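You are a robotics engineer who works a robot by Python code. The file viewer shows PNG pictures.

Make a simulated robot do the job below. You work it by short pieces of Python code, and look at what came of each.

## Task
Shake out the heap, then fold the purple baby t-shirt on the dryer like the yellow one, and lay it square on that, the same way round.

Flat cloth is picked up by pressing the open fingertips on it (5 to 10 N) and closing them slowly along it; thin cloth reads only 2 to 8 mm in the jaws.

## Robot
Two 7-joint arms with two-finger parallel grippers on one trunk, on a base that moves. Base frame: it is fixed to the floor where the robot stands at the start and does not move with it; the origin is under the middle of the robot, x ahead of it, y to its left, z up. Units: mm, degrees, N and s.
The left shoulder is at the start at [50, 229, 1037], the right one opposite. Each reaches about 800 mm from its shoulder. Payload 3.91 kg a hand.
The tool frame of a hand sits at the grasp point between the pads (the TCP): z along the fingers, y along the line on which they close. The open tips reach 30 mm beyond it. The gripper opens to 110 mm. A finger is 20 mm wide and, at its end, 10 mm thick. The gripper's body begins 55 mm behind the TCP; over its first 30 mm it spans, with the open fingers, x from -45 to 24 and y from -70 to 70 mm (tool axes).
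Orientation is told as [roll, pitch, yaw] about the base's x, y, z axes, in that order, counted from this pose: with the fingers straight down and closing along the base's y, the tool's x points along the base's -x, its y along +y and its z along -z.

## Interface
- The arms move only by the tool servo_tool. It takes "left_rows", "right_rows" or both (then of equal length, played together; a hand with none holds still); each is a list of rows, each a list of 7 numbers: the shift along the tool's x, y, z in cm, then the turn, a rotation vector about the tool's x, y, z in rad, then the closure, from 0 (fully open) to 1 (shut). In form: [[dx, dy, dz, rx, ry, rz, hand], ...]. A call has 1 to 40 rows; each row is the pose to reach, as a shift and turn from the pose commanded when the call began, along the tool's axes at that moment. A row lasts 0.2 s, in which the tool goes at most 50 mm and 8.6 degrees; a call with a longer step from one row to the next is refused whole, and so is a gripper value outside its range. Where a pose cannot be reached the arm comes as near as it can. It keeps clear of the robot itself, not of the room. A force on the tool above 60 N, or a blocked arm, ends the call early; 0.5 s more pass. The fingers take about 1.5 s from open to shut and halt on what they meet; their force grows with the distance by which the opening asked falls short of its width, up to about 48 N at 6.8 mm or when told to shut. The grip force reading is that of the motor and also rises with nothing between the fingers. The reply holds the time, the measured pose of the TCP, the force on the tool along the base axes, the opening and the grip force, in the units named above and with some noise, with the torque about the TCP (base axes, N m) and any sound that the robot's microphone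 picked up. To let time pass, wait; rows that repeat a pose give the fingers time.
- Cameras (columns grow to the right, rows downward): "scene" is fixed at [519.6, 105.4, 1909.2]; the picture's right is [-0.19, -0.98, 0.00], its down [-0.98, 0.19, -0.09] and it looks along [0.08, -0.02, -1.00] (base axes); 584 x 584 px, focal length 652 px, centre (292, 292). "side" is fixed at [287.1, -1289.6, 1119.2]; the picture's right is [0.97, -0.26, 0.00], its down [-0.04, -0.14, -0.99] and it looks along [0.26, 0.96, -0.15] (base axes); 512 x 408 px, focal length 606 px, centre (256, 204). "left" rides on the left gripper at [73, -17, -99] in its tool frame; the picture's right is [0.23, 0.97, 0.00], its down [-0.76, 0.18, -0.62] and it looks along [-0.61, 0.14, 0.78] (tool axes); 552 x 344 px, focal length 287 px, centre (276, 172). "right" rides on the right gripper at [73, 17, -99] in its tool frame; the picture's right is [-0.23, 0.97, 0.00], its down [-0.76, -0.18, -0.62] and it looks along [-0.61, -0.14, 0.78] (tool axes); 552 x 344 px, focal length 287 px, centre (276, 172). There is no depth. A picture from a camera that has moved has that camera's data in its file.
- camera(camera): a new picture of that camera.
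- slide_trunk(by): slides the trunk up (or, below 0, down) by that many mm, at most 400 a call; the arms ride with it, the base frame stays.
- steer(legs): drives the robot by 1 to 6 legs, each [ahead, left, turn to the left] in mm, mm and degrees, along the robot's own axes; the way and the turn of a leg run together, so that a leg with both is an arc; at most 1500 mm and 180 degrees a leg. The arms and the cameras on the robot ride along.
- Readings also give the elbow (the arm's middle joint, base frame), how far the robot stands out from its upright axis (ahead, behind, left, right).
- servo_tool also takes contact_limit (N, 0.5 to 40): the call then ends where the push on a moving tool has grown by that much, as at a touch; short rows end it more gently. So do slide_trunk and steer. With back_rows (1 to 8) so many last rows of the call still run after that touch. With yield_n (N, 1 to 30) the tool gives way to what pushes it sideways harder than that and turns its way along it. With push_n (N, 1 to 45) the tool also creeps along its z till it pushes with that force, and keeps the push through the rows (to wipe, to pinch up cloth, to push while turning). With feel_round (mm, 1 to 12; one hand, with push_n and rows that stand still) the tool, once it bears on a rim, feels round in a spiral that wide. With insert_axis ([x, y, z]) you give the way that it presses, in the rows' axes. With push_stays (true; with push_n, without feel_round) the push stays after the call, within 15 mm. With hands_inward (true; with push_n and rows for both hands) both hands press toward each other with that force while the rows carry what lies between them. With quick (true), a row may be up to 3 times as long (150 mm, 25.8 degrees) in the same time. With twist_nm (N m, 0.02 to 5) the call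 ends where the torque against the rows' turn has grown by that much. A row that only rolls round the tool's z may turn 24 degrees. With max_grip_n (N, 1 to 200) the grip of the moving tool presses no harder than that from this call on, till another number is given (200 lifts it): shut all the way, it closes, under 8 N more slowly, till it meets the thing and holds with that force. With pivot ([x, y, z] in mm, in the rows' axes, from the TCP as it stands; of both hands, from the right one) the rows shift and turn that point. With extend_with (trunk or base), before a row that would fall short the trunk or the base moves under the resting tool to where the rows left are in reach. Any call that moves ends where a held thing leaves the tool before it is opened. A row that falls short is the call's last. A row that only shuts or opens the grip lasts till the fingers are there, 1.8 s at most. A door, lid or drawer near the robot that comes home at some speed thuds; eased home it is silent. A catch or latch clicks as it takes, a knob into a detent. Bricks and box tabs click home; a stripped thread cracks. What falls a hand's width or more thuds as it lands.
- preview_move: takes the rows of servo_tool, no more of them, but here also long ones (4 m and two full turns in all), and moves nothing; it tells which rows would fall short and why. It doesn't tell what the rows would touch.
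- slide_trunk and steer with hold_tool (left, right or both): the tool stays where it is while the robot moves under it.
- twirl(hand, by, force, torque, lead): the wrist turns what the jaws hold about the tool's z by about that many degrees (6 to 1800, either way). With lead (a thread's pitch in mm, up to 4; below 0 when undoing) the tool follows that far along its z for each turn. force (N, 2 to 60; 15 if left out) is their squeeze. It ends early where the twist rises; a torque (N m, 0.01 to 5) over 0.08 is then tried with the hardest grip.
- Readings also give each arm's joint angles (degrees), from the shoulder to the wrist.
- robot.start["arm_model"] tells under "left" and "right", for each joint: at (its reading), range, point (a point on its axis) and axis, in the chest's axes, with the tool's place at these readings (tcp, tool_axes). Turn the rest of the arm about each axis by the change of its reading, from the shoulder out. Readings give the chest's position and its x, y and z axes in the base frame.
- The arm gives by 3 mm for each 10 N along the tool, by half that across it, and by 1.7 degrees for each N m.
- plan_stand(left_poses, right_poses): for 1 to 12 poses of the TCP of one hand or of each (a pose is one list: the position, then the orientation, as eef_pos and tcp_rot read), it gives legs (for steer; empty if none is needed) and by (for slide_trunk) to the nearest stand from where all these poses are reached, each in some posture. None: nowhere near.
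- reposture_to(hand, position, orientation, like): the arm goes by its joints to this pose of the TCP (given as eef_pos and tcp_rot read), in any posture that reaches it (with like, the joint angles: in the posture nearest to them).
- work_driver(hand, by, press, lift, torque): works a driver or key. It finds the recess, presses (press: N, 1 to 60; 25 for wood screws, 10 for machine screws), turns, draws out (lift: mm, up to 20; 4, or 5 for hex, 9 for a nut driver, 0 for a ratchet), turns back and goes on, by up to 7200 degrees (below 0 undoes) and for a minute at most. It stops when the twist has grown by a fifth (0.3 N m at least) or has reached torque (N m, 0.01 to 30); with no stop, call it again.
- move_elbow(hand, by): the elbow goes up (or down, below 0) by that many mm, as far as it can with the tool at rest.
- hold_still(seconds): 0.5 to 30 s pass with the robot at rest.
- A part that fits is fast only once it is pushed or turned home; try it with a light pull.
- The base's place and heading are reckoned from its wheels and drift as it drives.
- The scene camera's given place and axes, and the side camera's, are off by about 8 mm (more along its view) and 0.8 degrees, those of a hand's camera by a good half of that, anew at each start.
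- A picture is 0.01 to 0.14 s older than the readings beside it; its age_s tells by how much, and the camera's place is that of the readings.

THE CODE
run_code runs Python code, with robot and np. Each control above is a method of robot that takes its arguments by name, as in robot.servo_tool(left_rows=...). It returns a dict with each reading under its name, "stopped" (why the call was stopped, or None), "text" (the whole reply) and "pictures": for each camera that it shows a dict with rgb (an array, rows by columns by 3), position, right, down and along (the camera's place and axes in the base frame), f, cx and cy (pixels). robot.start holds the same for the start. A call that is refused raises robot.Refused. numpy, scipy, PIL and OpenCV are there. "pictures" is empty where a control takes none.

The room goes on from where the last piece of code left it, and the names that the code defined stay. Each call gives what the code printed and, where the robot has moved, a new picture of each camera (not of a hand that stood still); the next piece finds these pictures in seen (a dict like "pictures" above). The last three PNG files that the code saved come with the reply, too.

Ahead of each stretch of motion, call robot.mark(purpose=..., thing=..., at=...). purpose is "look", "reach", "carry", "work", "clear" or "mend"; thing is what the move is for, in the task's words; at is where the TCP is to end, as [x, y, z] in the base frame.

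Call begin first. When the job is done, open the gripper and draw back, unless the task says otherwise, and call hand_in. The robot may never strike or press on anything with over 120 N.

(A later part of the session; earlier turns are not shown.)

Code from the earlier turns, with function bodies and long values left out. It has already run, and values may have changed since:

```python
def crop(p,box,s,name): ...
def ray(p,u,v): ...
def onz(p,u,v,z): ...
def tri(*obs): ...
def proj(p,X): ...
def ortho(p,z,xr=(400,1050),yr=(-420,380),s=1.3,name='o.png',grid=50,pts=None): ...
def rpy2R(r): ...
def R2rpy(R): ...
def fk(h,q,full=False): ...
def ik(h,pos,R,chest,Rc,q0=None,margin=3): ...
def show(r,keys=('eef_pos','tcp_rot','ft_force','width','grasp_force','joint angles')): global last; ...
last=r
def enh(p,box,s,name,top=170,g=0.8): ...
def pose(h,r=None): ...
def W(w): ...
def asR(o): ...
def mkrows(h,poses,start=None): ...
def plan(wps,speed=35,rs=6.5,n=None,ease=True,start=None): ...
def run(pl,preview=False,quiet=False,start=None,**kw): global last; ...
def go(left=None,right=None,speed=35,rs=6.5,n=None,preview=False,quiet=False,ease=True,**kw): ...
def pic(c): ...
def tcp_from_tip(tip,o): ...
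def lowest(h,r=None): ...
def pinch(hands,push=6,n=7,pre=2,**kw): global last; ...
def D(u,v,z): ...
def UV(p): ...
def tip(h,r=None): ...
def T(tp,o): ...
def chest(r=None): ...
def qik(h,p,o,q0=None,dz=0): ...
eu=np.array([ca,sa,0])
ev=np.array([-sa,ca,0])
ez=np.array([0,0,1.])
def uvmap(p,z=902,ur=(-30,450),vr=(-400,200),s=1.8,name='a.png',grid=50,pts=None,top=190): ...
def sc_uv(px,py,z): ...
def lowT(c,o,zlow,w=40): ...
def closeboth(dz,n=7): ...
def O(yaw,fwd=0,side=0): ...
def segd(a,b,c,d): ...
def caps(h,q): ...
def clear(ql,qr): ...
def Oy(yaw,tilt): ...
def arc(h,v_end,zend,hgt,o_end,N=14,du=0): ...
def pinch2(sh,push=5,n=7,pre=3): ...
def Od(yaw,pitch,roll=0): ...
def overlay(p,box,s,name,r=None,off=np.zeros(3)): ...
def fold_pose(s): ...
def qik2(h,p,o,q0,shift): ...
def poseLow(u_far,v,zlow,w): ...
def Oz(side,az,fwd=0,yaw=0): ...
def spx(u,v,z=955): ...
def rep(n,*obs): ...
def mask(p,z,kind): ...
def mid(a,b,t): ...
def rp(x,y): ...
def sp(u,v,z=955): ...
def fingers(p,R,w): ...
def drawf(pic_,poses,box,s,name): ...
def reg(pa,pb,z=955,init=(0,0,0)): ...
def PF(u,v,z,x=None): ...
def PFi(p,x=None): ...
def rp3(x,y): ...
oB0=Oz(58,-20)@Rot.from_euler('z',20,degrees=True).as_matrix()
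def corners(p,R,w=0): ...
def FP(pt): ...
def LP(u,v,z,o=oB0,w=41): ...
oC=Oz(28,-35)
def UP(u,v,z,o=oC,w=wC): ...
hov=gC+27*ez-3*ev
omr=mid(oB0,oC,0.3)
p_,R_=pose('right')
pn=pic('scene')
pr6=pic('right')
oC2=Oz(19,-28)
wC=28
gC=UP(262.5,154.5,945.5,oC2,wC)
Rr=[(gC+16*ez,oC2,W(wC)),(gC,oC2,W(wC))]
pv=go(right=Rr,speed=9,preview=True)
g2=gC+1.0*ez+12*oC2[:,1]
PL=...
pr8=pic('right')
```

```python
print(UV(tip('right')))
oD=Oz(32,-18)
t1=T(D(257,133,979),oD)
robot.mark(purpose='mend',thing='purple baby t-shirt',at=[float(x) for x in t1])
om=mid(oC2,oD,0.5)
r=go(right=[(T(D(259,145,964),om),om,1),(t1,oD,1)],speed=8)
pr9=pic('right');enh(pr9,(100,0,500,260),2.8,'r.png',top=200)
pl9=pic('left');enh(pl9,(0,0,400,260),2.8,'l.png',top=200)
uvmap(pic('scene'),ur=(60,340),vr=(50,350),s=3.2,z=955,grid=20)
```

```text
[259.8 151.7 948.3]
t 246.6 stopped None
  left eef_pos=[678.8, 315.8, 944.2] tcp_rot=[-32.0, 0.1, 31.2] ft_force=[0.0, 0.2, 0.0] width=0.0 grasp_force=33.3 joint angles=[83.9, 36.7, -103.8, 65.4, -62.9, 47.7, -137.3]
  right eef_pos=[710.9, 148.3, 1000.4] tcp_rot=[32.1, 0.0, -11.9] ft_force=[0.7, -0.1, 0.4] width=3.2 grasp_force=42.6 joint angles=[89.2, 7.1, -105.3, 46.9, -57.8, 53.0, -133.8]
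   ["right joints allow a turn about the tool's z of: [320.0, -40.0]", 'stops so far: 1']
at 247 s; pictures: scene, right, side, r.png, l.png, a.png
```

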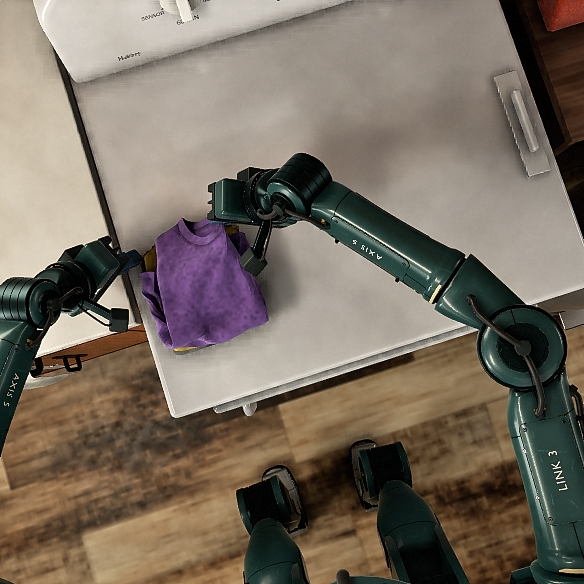

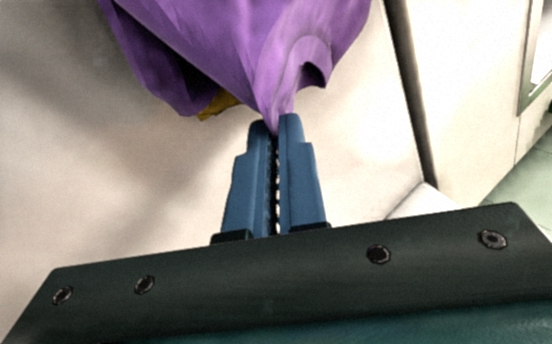

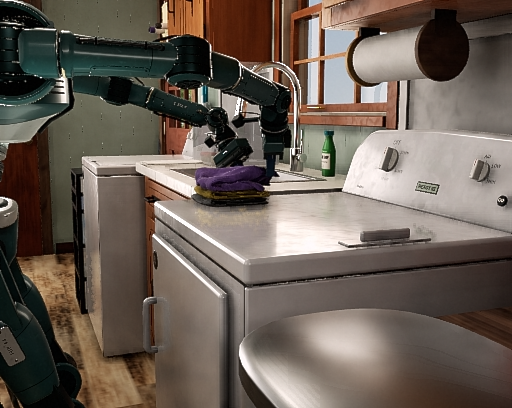

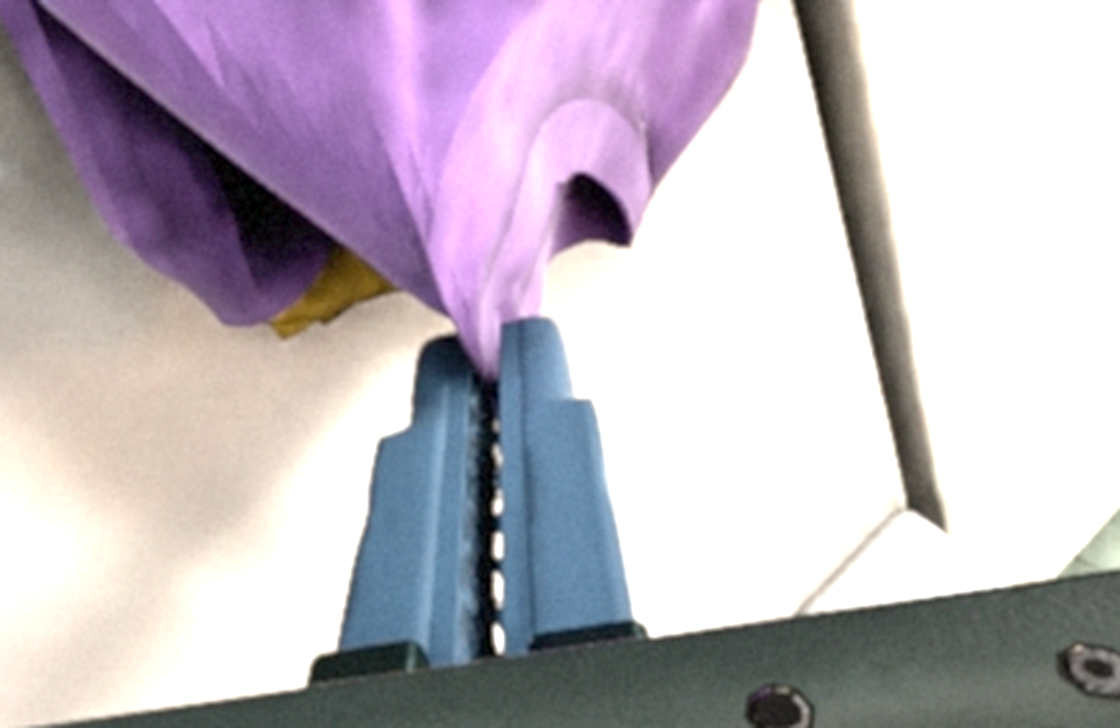

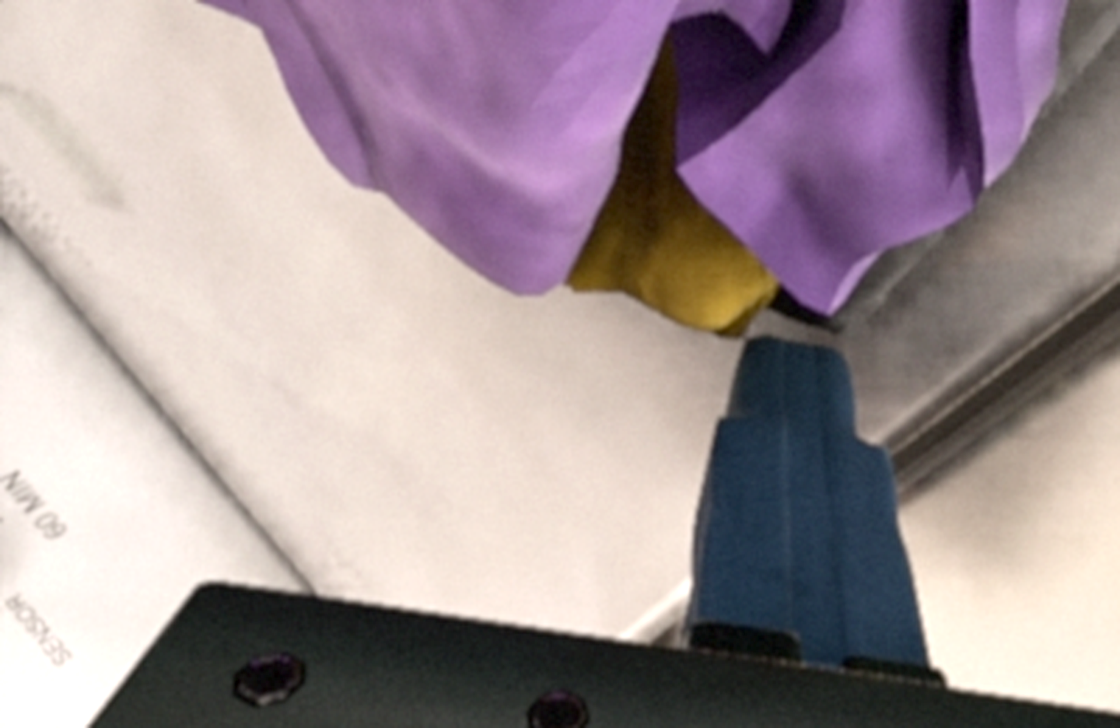

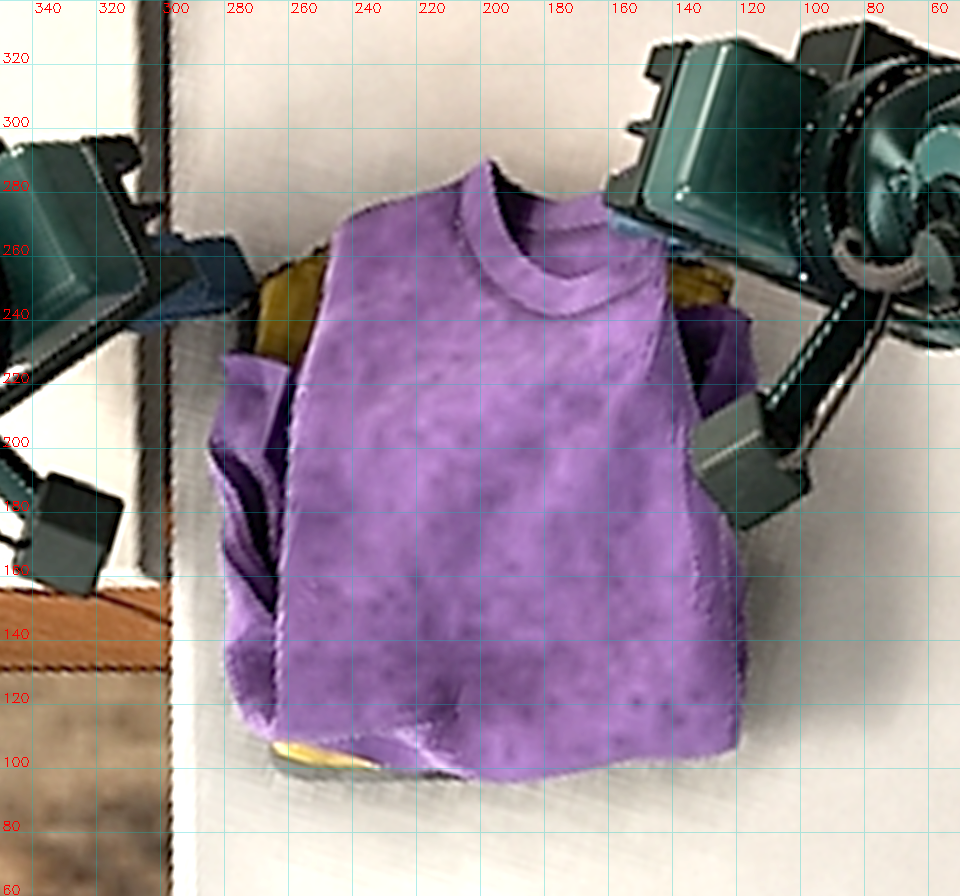

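```python
def lp(x,y,p=pl9): return (p,x/2.8,y/2.8)
for nm,a,b in (('L shoulder',lp(540,294),sp(271,243)),('L hem corner',lp(830,315),sp(230,280)),('L hem inner',lp(680,170),sp(227,260)),('y corner',lp(740,336),sp(253,270)),):
    x,e=tri(a,b);print(nm,UV(x),e)
x,e=tri((pr9,100+631/2.8,245/2.8),sp(290,197));print('L collar tip',UV(x),e)
x,e=tri(lp(362,187),sp(290,197));print('L collar tip',UV(x),e)
ims=[pic('side') for i in range(6)]
sm=dict(ims[0]);sm['rgb']=np.mean([q['rgb'].astype(float) for q in ims],0).astype('u1')
enh(sm,(188,155,288,215),11,'s.png',top=150,g=0.7)
enh(pl9,(0,0,552,344),2,'l.png',top=200)
```

```text
L shoulder [261.7 237.5 938.1] [1.3, 1.3]
L hem corner [221.4 277.  933.1] [2.3, 2.3]
L hem inner [215.  252.7 949. ] [1.1, 1.1]
y corner [246.  267.4 922.6] [0.7, 0.7]
L collar tip [279.1 187.  948.5] [2.3, 2.3]
L collar tip [282.2 191.3 935.8] [1.9, 1.9]
at 247 s; pictures: s.png, l.png
```

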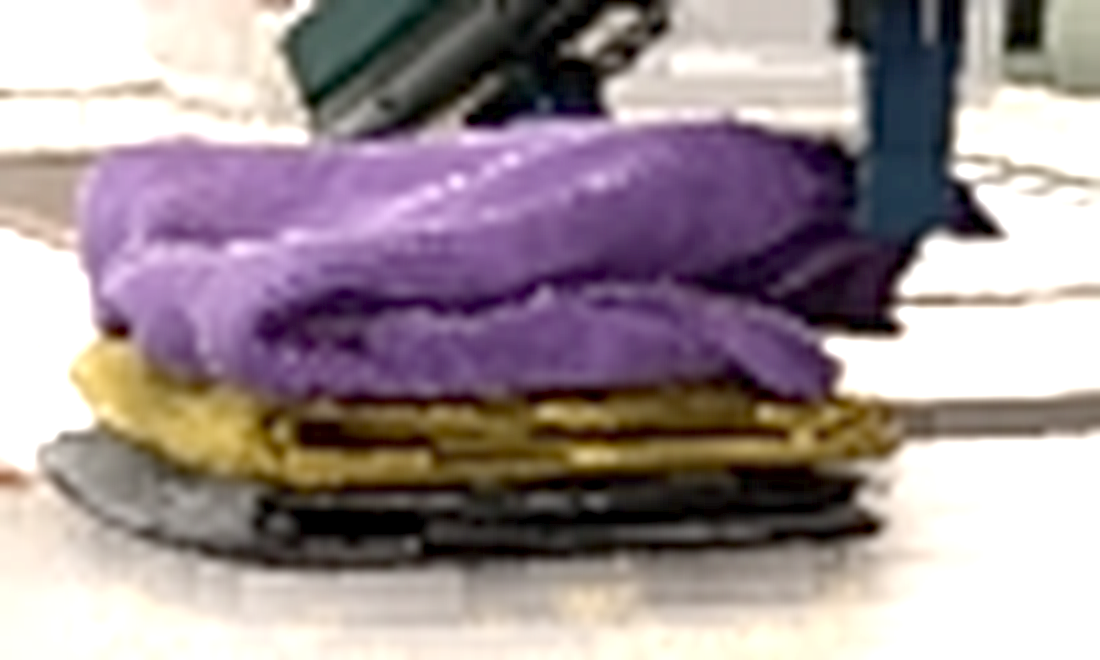

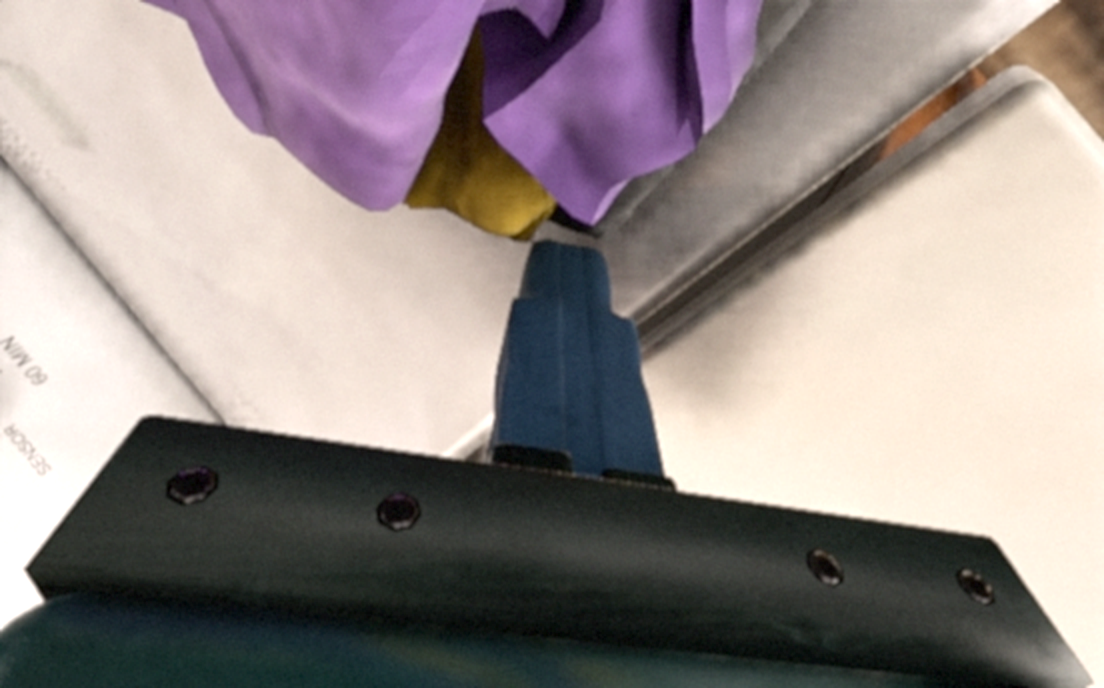

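```python
for az in (0,8,15,20):
  for sl in (-12,-18):
    o=Oz(sl,az);print(az,sl,qik('left',T(D(249,241,942),o),o))
oL=Oz(-14,10);wL=28
def INL(u,v,z,o=oL,w=wL): return D(u,v,z)-o@np.array([0,-w/2,30])
gL=INL(249,227,940)
for nm,y_ in (('in pad',-wL/2),('out pad',wL/2),('out outer',wL/2+10)):
    print(nm,[UV(gL+oL@np.array([sx*10,y_,30])) for sx in (1,-1)])
print(clear(qik('left',gL,oL)[0],last['right_joint angles']))
p_,R_=pose('left');om=mid(R_,oL,0.4)
L=[(p_+7*ev+4*eu+28*ez,om,W(12)),(gL+30*ez,oL,W(wL))]
pv=go(left=L,speed=18,preview=True)
```

```text
0 -12 (array([  89.,   17., -108.,   45.,  -66.,   71., -154.]), np.float64(0.0))
0 -18 (array([  88.,   19., -105.,   46.,  -63.,   69., -158.]), np.float64(0.0))
8 -12 (array([  90.,   18., -109.,   49.,  -67.,   68., -145.]), np.float64(0.0))
8 -18 (array([  89.,   22., -106.,   51.,  -65.,   66., -147.]), np.float64(0.0))
15 -12 (array([  91.,   19., -110.,   51.,  -68.,   66., -136.]), np.float64(0.0))
15 -18 (array([  90.,   23., -108.,   55.,  -66.,   62., -138.]), np.float64(0.0))
20 -12 (array([  91.,   20., -111.,   53.,  -68.,   65., -130.]), np.float64(0.0))
20 -18 (array([  90.,   24., -109.,   57.,  -67.,   60., -131.]), np.float64(0.0))
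in pad [array([239.2, 225.3, 940. ]), array([258.8, 228.7, 940. ])]
out pad [array([234.4, 252. , 933.2]), array([254.1, 255.5, 933.2])]
out outer [array([232.7, 261.6, 930.8]), array([252.4, 265. , 930.8])]
[(33, 'body', 'body'), (52, 'body', 'fing')]
6 rows: every row is in reach
at 247 s; pictures: scene, side
```

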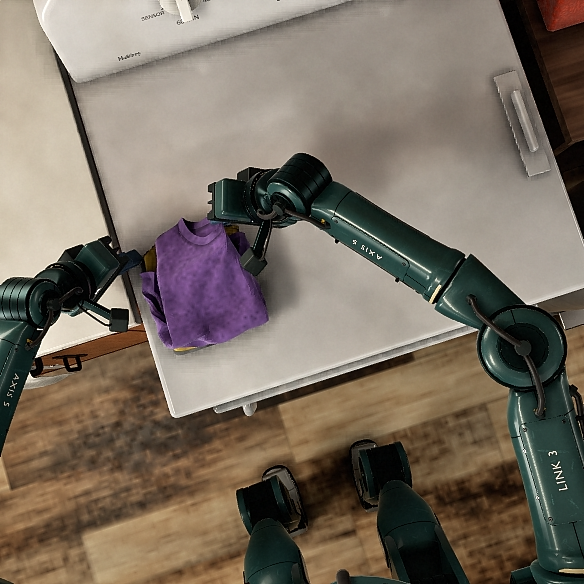

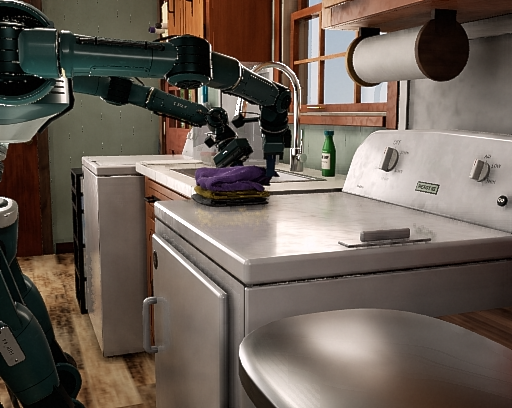

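```python
oL=Oz(-14,1)
gL=INL(249,227,940,oL)
p_,R_=pose('left');om=mid(R_,oL,0.4)
L=[(p_+7*ev+4*eu+28*ez,om,W(12)),(gL+30*ez,oL,W(wL))]
pv=go(left=L,speed=18,preview=True)
robot.mark(purpose='mend',thing='purple baby t-shirt',at=[float(x) for x in gL])
r=go(left=L,speed=18)
pl10=pic('left')
drawf(pl10,[(*pose('left'),last['left_width']),(gL,oL,wL)],(150,0,400,200),4,'l.png')
```

```text
6 rows: every row is in reach
t 248.6 stopped None
  left eef_pos=[691.2, 273.7, 995.6] tcp_rot=[-13.8, -0.2, 7.6] ft_force=[-0.1, 0.2, 0.0] width=28.8 grasp_force=0.0 joint angles=[91.4, 19.2, -105.7, 48.7, -66.5, 72.5, -152.0]
  right eef_pos=[710.8, 148.7, 1000.4] tcp_rot=[32.0, 0.0, -11.9] ft_force=[0.4, 0.0, 0.2] width=3.2 grasp_force=42.0 joint angles=[89.2, 7.0, -105.3, 46.8, -57.8, 53.1, -133.8]
   ["left joints allow a turn about the tool's z of: [20.0, -330.0]", 'stops so far: 1']
at 249 s; pictures: scene, left, side, l.png
```

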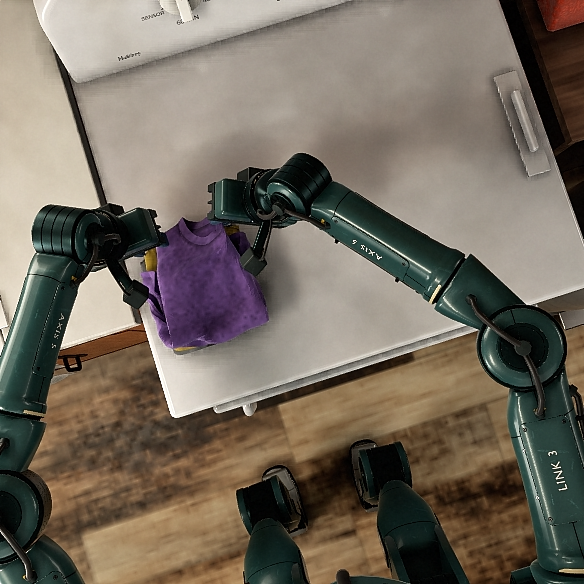

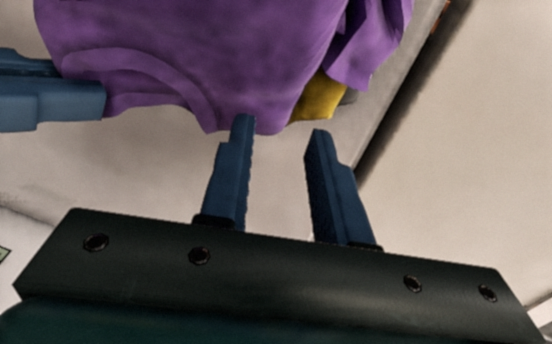

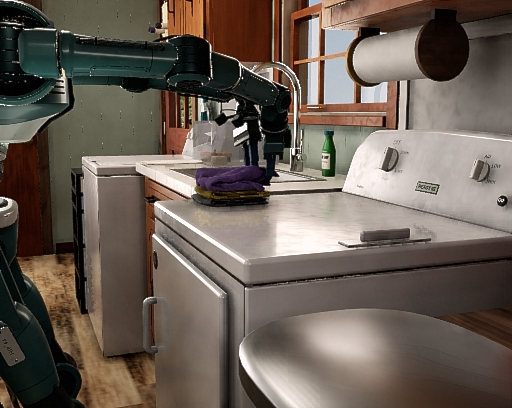

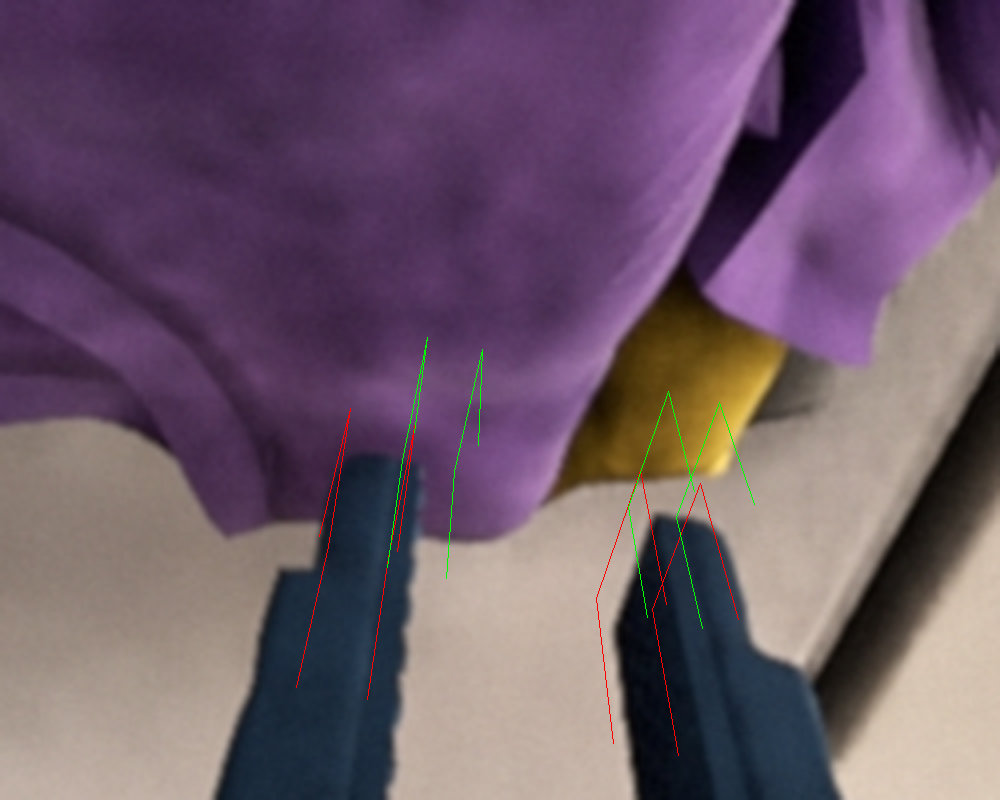

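```python
gL=INL(248,227,940,oL)
robot.mark(purpose='mend',thing='purple baby t-shirt',at=[float(x) for x in gL])
r=go(left=[(gL,oL,W(wL))],speed=6,contact_limit=3.0)
print(lowest('left'),UV(tip('left')))
pl11=pic('left');enh(pl11,(150,0,400,200),4,'l.png',top=170)
```

```text
t 250.7 stopped stopped in row 6 (left hand): the force on the tool changed by as much as was asked; the commanded pose now lies on the row's line, as far along as the tool got
  left eef_pos=[691.5, 274.3, 973.4] tcp_rot=[-13.9, -0.2, 7.6] ft_force=[-0.2, 0.2, 0.1] width=28.8 grasp_force=0.1 joint angles=[89.1, 18.7, -105.7, 47.5, -67.2, 70.8, -153.0]
  right eef_pos=[710.7, 148.5, 1000.4] tcp_rot=[32.0, 0.0, -11.9] ft_force=[0.5, -0.3, 0.4] width=3.2 grasp_force=42.2 joint angles=[89.2, 7.0, -105.3, 46.8, -57.9, 53.1, -133.7]
   ["left joints allow a turn about the tool's z of: [20.0, -330.0]", 'stops so far: 1', "stopped in row 6 (left hand): the force on the tool changed by as much as was asked; the commanded pose now lies on the row's line, as far along as the tool got"]
938.8627010886735 [248.3 241.8 949.1]
at 251 s; pictures: scene, left, side, l.png
```

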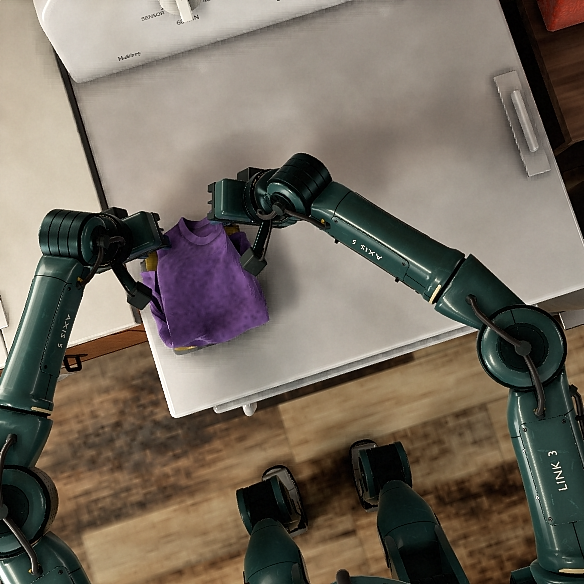

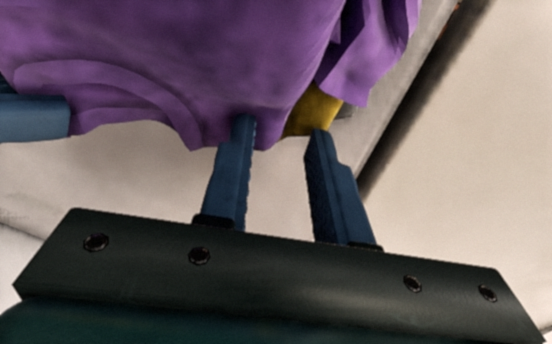

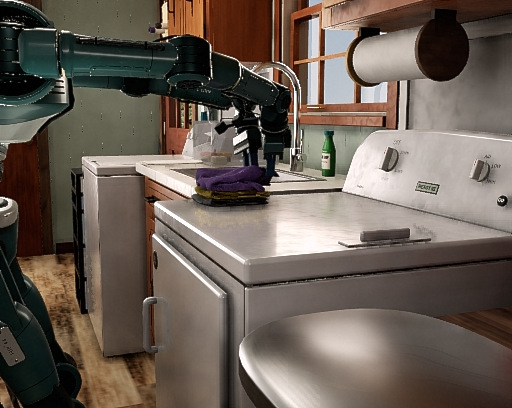

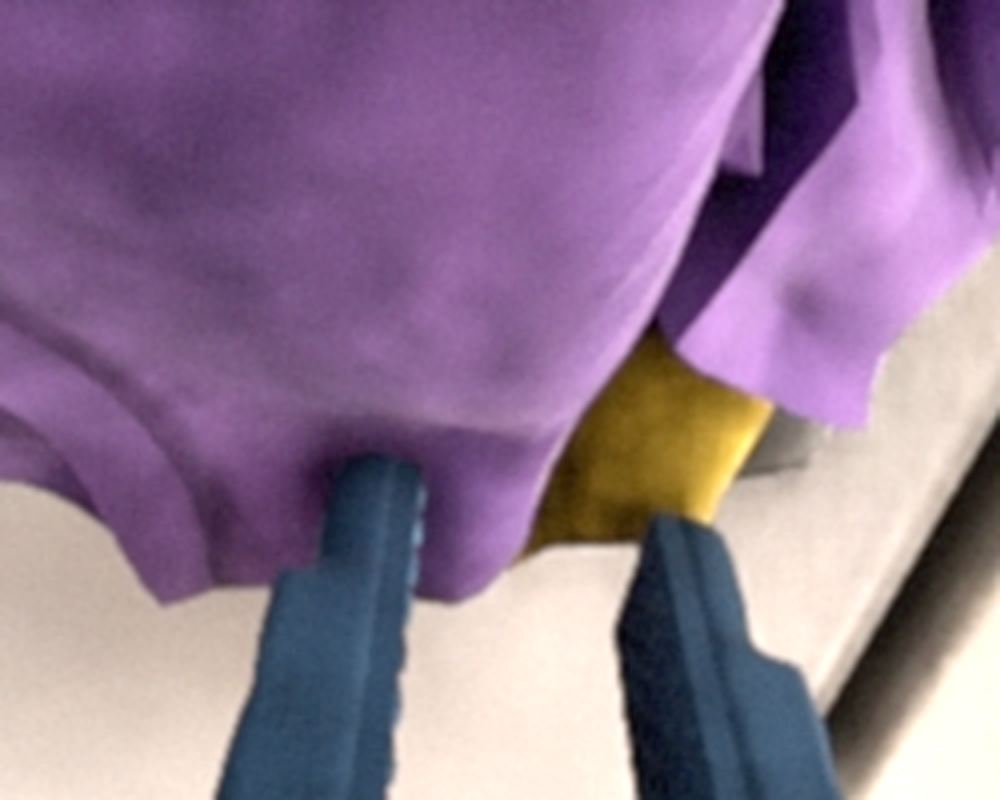

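```python
p_,R_=pose('left')
g3=p_-12*ev-4.5*ez
robot.mark(purpose='mend',thing='purple baby t-shirt',at=[float(x) for x in g3])
PL={'left':[(p_-1.0*ez+min(1,(i+1)/7)*(-12*ev-3.5*ez),oL,min(1.0,W(28)+(1-W(28))*(i+1)/7)) for i in range(8)]}
r=run(PL)
print(UV(tip('left')),lowest('left'))
pl12=pic('left');enh(pl12,(100,0,450,200),3,'l.png',top=170)
uvmap(pic('scene'),ur=(60,340),vr=(50,350),s=3.2,z=955,grid=20)
```

```text
t 252.6 stopped None
  left eef_pos=[693.2, 263.6, 971.7] tcp_rot=[-14.1, 0.3, 7.7] ft_force=[-0.5, 2.7, 5.4] width=2.8 grasp_force=29.5 joint angles=[88.5, 16.8, -105.3, 45.4, -66.9, 71.3, -152.9]
  right eef_pos=[710.4, 148.7, 1000.7] tcp_rot=[32.0, 0.0, -11.9] ft_force=[0.7, -0.2, 0.3] width=3.2 grasp_force=42.6 joint angles=[89.2, 7.0, -105.3, 46.8, -57.9, 53.1, -133.7]
   ["left joints allow a turn about the tool's z of: [20.0, -330.0]", 'stops so far: 1']
[248.6 230.9 947.5] 940.2619290258177
at 253 s; pictures: scene, left, side, l.png, a.png
```

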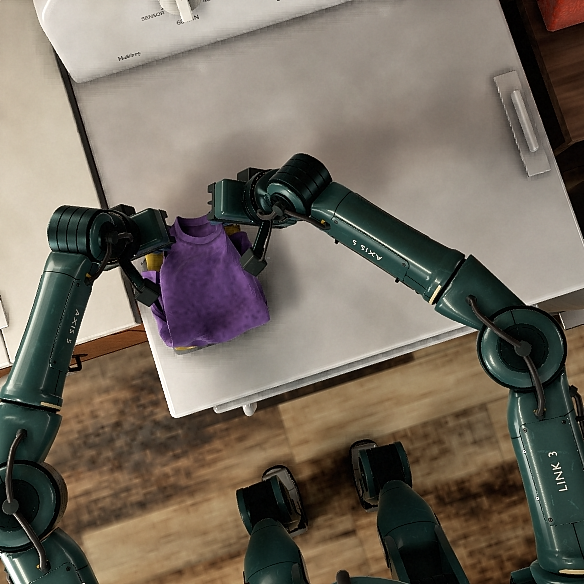

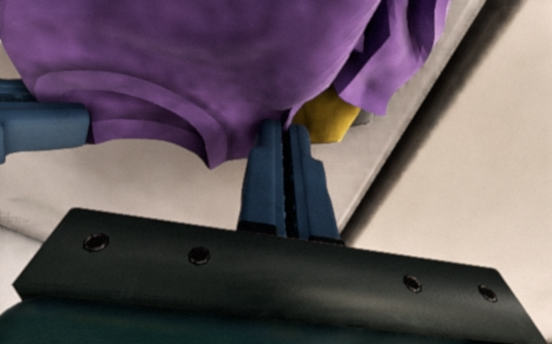

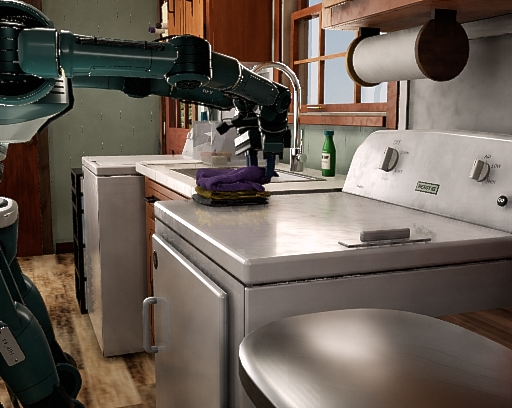

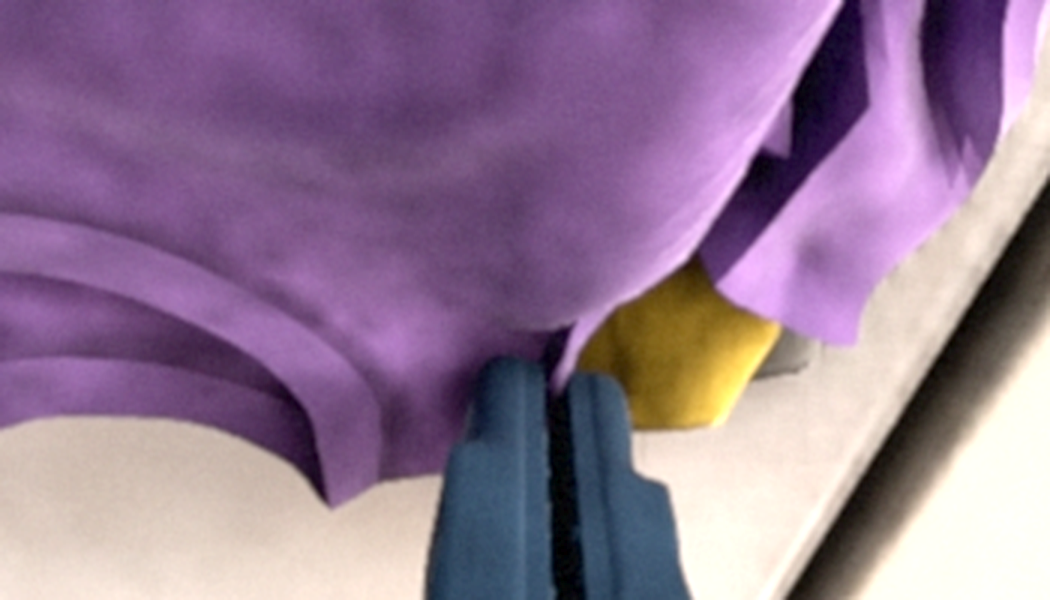

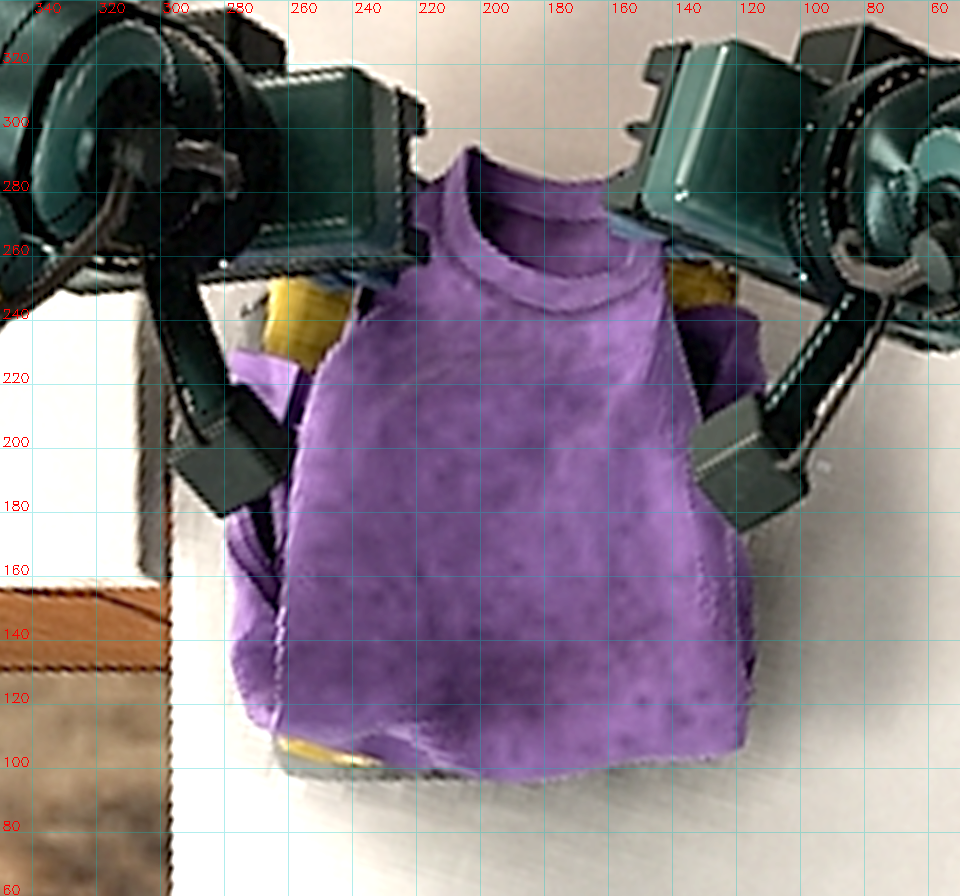

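```python
oL2=Oz(-24,3)
L=[(T(D(248,229,957),mid(oL,oL2,.5)),mid(oL,oL2,.5),1),(T(D(244,226,966),oL2),oL2,1),(T(D(229,228,968),oL2),oL2,1)]
oE=Oz(32,-10)
Rr=[(T(D(256,132,988),oD),oD,1),(T(D(252,131,1002),mid(oD,oE,.5)),mid(oD,oE,.5),1),(T(D(236,131,998),oE),oE,1)]
for a,b in zip(L,Rr):
    ql,e1_=qik('left',a[0],a[1]);qr,e2_=qik('right',b[0],b[1]);print(ql,e1_,qr,e2_,clear(ql,qr))
pv=go(left=L,right=Rr,speed=8,preview=True)
if 'every row' in pv['text']:
    robot.mark(purpose='mend',thing='purple baby t-shirt',at=[float(x) for x in Rr[-1][0]])
    r=go(left=L,right=Rr,speed=8)
    uvmap(pic('scene'),ur=(60,340),vr=(50,350),s=3.2,z=955,grid=20)
    ims=[pic('side') for i in range(4)]
    sm=dict(ims[0]);sm['rgb']=np.mean([q['rgb'].astype(float) for q in ims],0).astype('u1')
    enh(sm,(188,150,288,210),11,'s.png',top=150,g=0.7)
    enh(pic('right'),(50,0,450,260),2.8,'r.png',top=200)
```

```text
[  88.   20. -103.   48.  -65.   70. -153.] 0.0 [  90.    8. -105.   48.  -58.   54. -134.] 0.0 [(35, 'body', 'body'), (60, 'body', 'fing')]
[  88.   23. -101.   52.  -63.   68. -153.] 0.0 [  91.    8. -104.   47.  -57.   57. -138.] 0.0 [(40, 'body', 'body'), (64, 'body', 'fing')]
[  89.   27. -102.   59.  -64.   66. -150.] 0.0 [  91.   10. -103.   51.  -57.   57. -140.] 0.0 [(46, 'body', 'body'), (68, 'body', 'fing')]
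6 rows: every row is in reach
t 254.8 stopped None
  left eef_pos=[672.7, 260.8, 988.2] tcp_rot=[-24.0, 0.2, 9.0] ft_force=[-0.4, -0.3, -0.2] width=2.8 grasp_force=29.3 joint angles=[88.4, 26.5, -101.1, 58.7, -63.9, 66.1, -150.4]
  right eef_pos=[692.0, 142.9, 1019.1] tcp_rot=[32.1, 0.1, -3.5] ft_force=[0.5, 0.1, 0.1] width=3.2 grasp_force=42.5 joint angles=[90.6, 9.9, -102.9, 51.3, -57.0, 57.6, -140.0]
   ["left joints allow a turn about the tool's z of: [20.0, -340.0]", "right joints allow a turn about the tool's z of: [330.0, -30.0]", 'stops so far: 1']
at 255 s; pictures: scene, right, left, side, a.png, s.png, r.png
```

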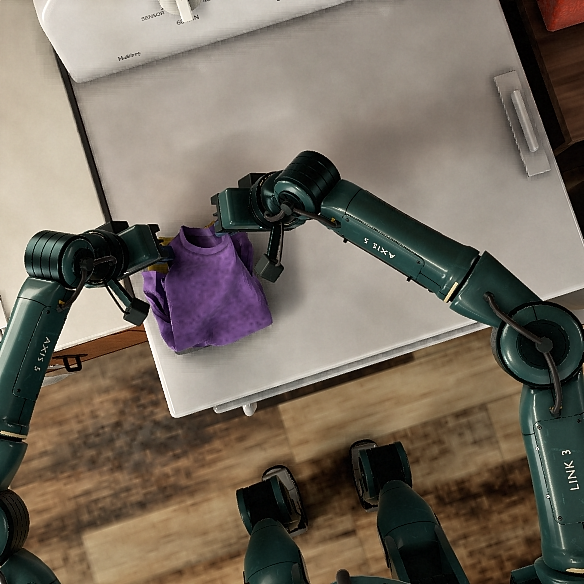

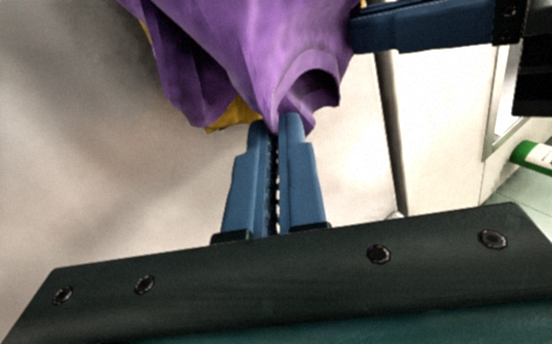

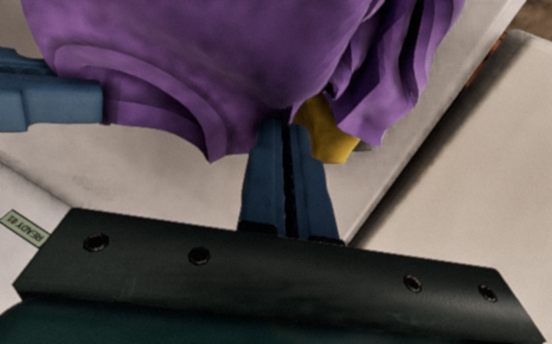

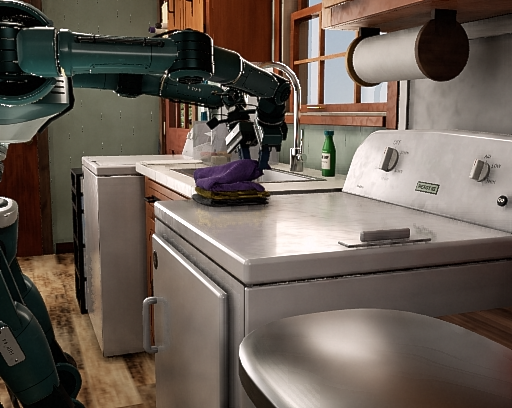

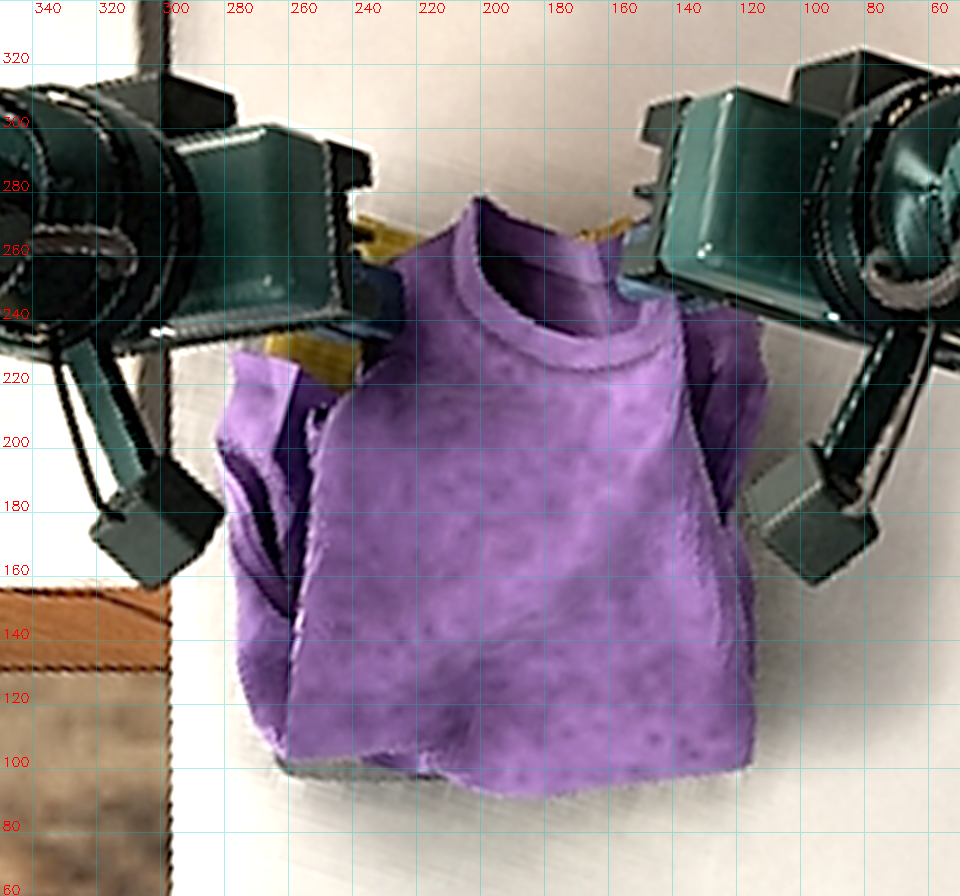

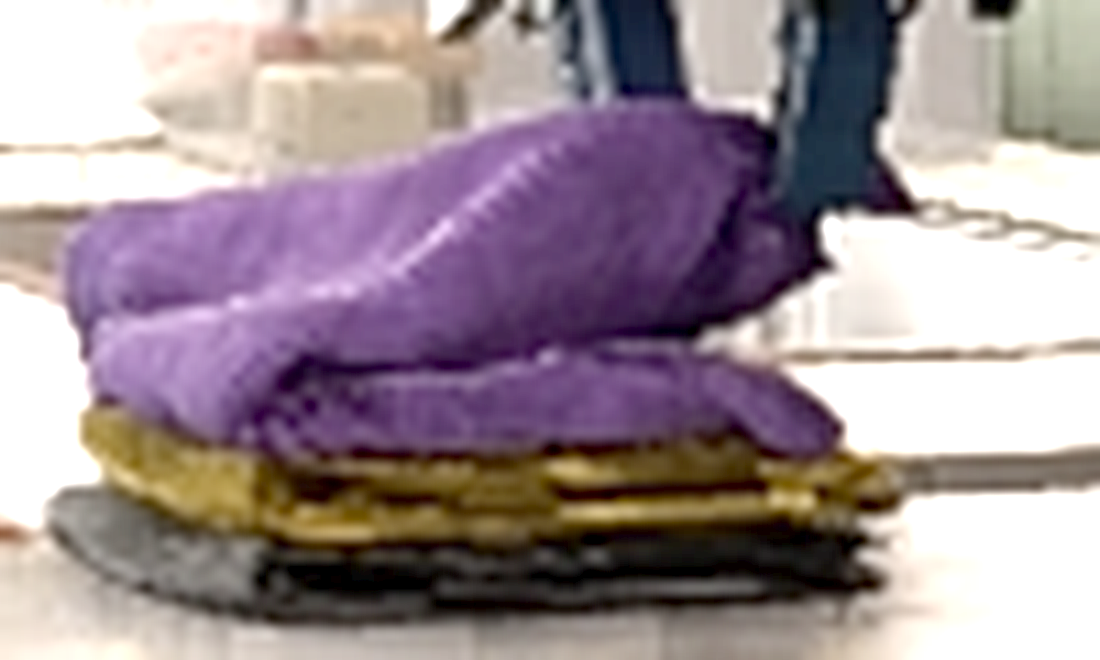

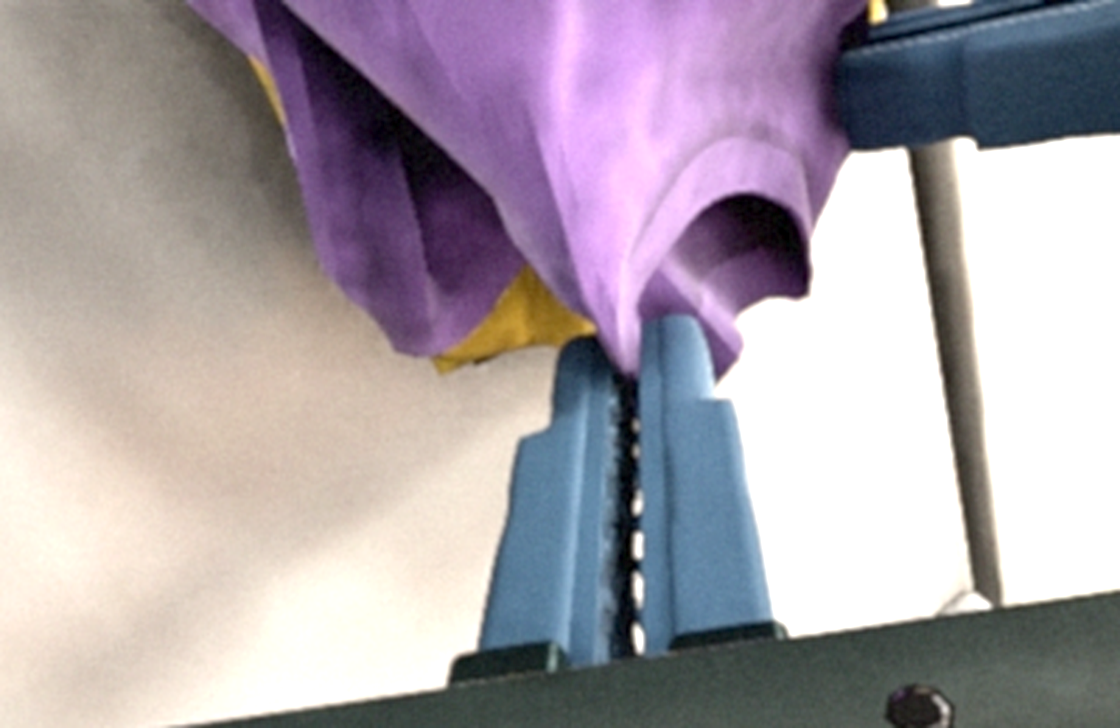

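```python
oE2=Oz(24,-10)
L=[(T(D(230,243,969),oL2),oL2,1),(T(D(231,249,964),oL2),oL2,1)]
Rr=[(T(D(238,144,988),oE),oE,1),(T(D(240,146,965),oE2),oE2,1)]
for a,b in zip(L,Rr):
    ql,e1_=qik('left',a[0],a[1]);qr,e2_=qik('right',b[0],b[1]);print(ql,e1_,qr,e2_,clear(ql,qr))
pv=go(left=L,right=Rr,speed=6,preview=True)
def look3():
    uvmap(pic('scene'),ur=(60,340),vr=(50,350),s=3.2,z=955,grid=20)
    ims=[pic('side') for i in range(4)]
    sm=dict(ims[0]);sm['rgb']=np.mean([q['rgb'].astype(float) for q in ims],0).astype('u1')
    enh(sm,(188,150,288,210),11,'s.png',top=150,g=0.7)
    enh(pic('right'),(50,0,450,260),2.8,'r.png',top=200)
if 'every row' in pv['text']:
    robot.mark(purpose='mend',thing='purple baby t-shirt',at=[float(x) for x in Rr[-1][0]])
    r=go(left=L,right=Rr,speed=6)
    look3()
```

```text
[  89.   28. -101.   59.  -64.   67. -151.] 0.0 [  89.    7. -103.   48.  -57.   57. -140.] 0.0 [(33, 'body', 'body'), (57, 'fing', 'fing')]
[  88.   29. -101.   59.  -64.   67. -152.] 0.0 [  89.    0. -107.   39.  -59.   62. -140.] 0.0 [(27, 'body', 'body'), (68, 'fing', 'fing')]
8 rows: every row is in reach
t 256.8 stopped None
  left eef_pos=[672.6, 284.5, 986.8] tcp_rot=[-24.0, 0.2, 9.5] ft_force=[-0.1, -0.1, 0.2] width=2.8 grasp_force=28.5 joint angles=[88.0, 28.7, -100.6, 58.2, -63.8, 67.0, -152.5]
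  right eef_pos=[694.5, 162.6, 988.0] tcp_rot=[23.9, -0.3, -3.3] ft_force=[0.8, -0.1, 0.5] width=3.2 grasp_force=42.6 joint angles=[88.7, 0.0, -106.3, 39.4, -59.9, 62.0, -139.8]
   ["left joints allow a turn about the tool's z of: [20.0, -340.0]", "right joints allow a turn about the tool's z of: [320.0, -30.0]", 'stops so far: 1']
at 257 s; pictures: scene, right, left, side, a.png, s.png, r.png
```

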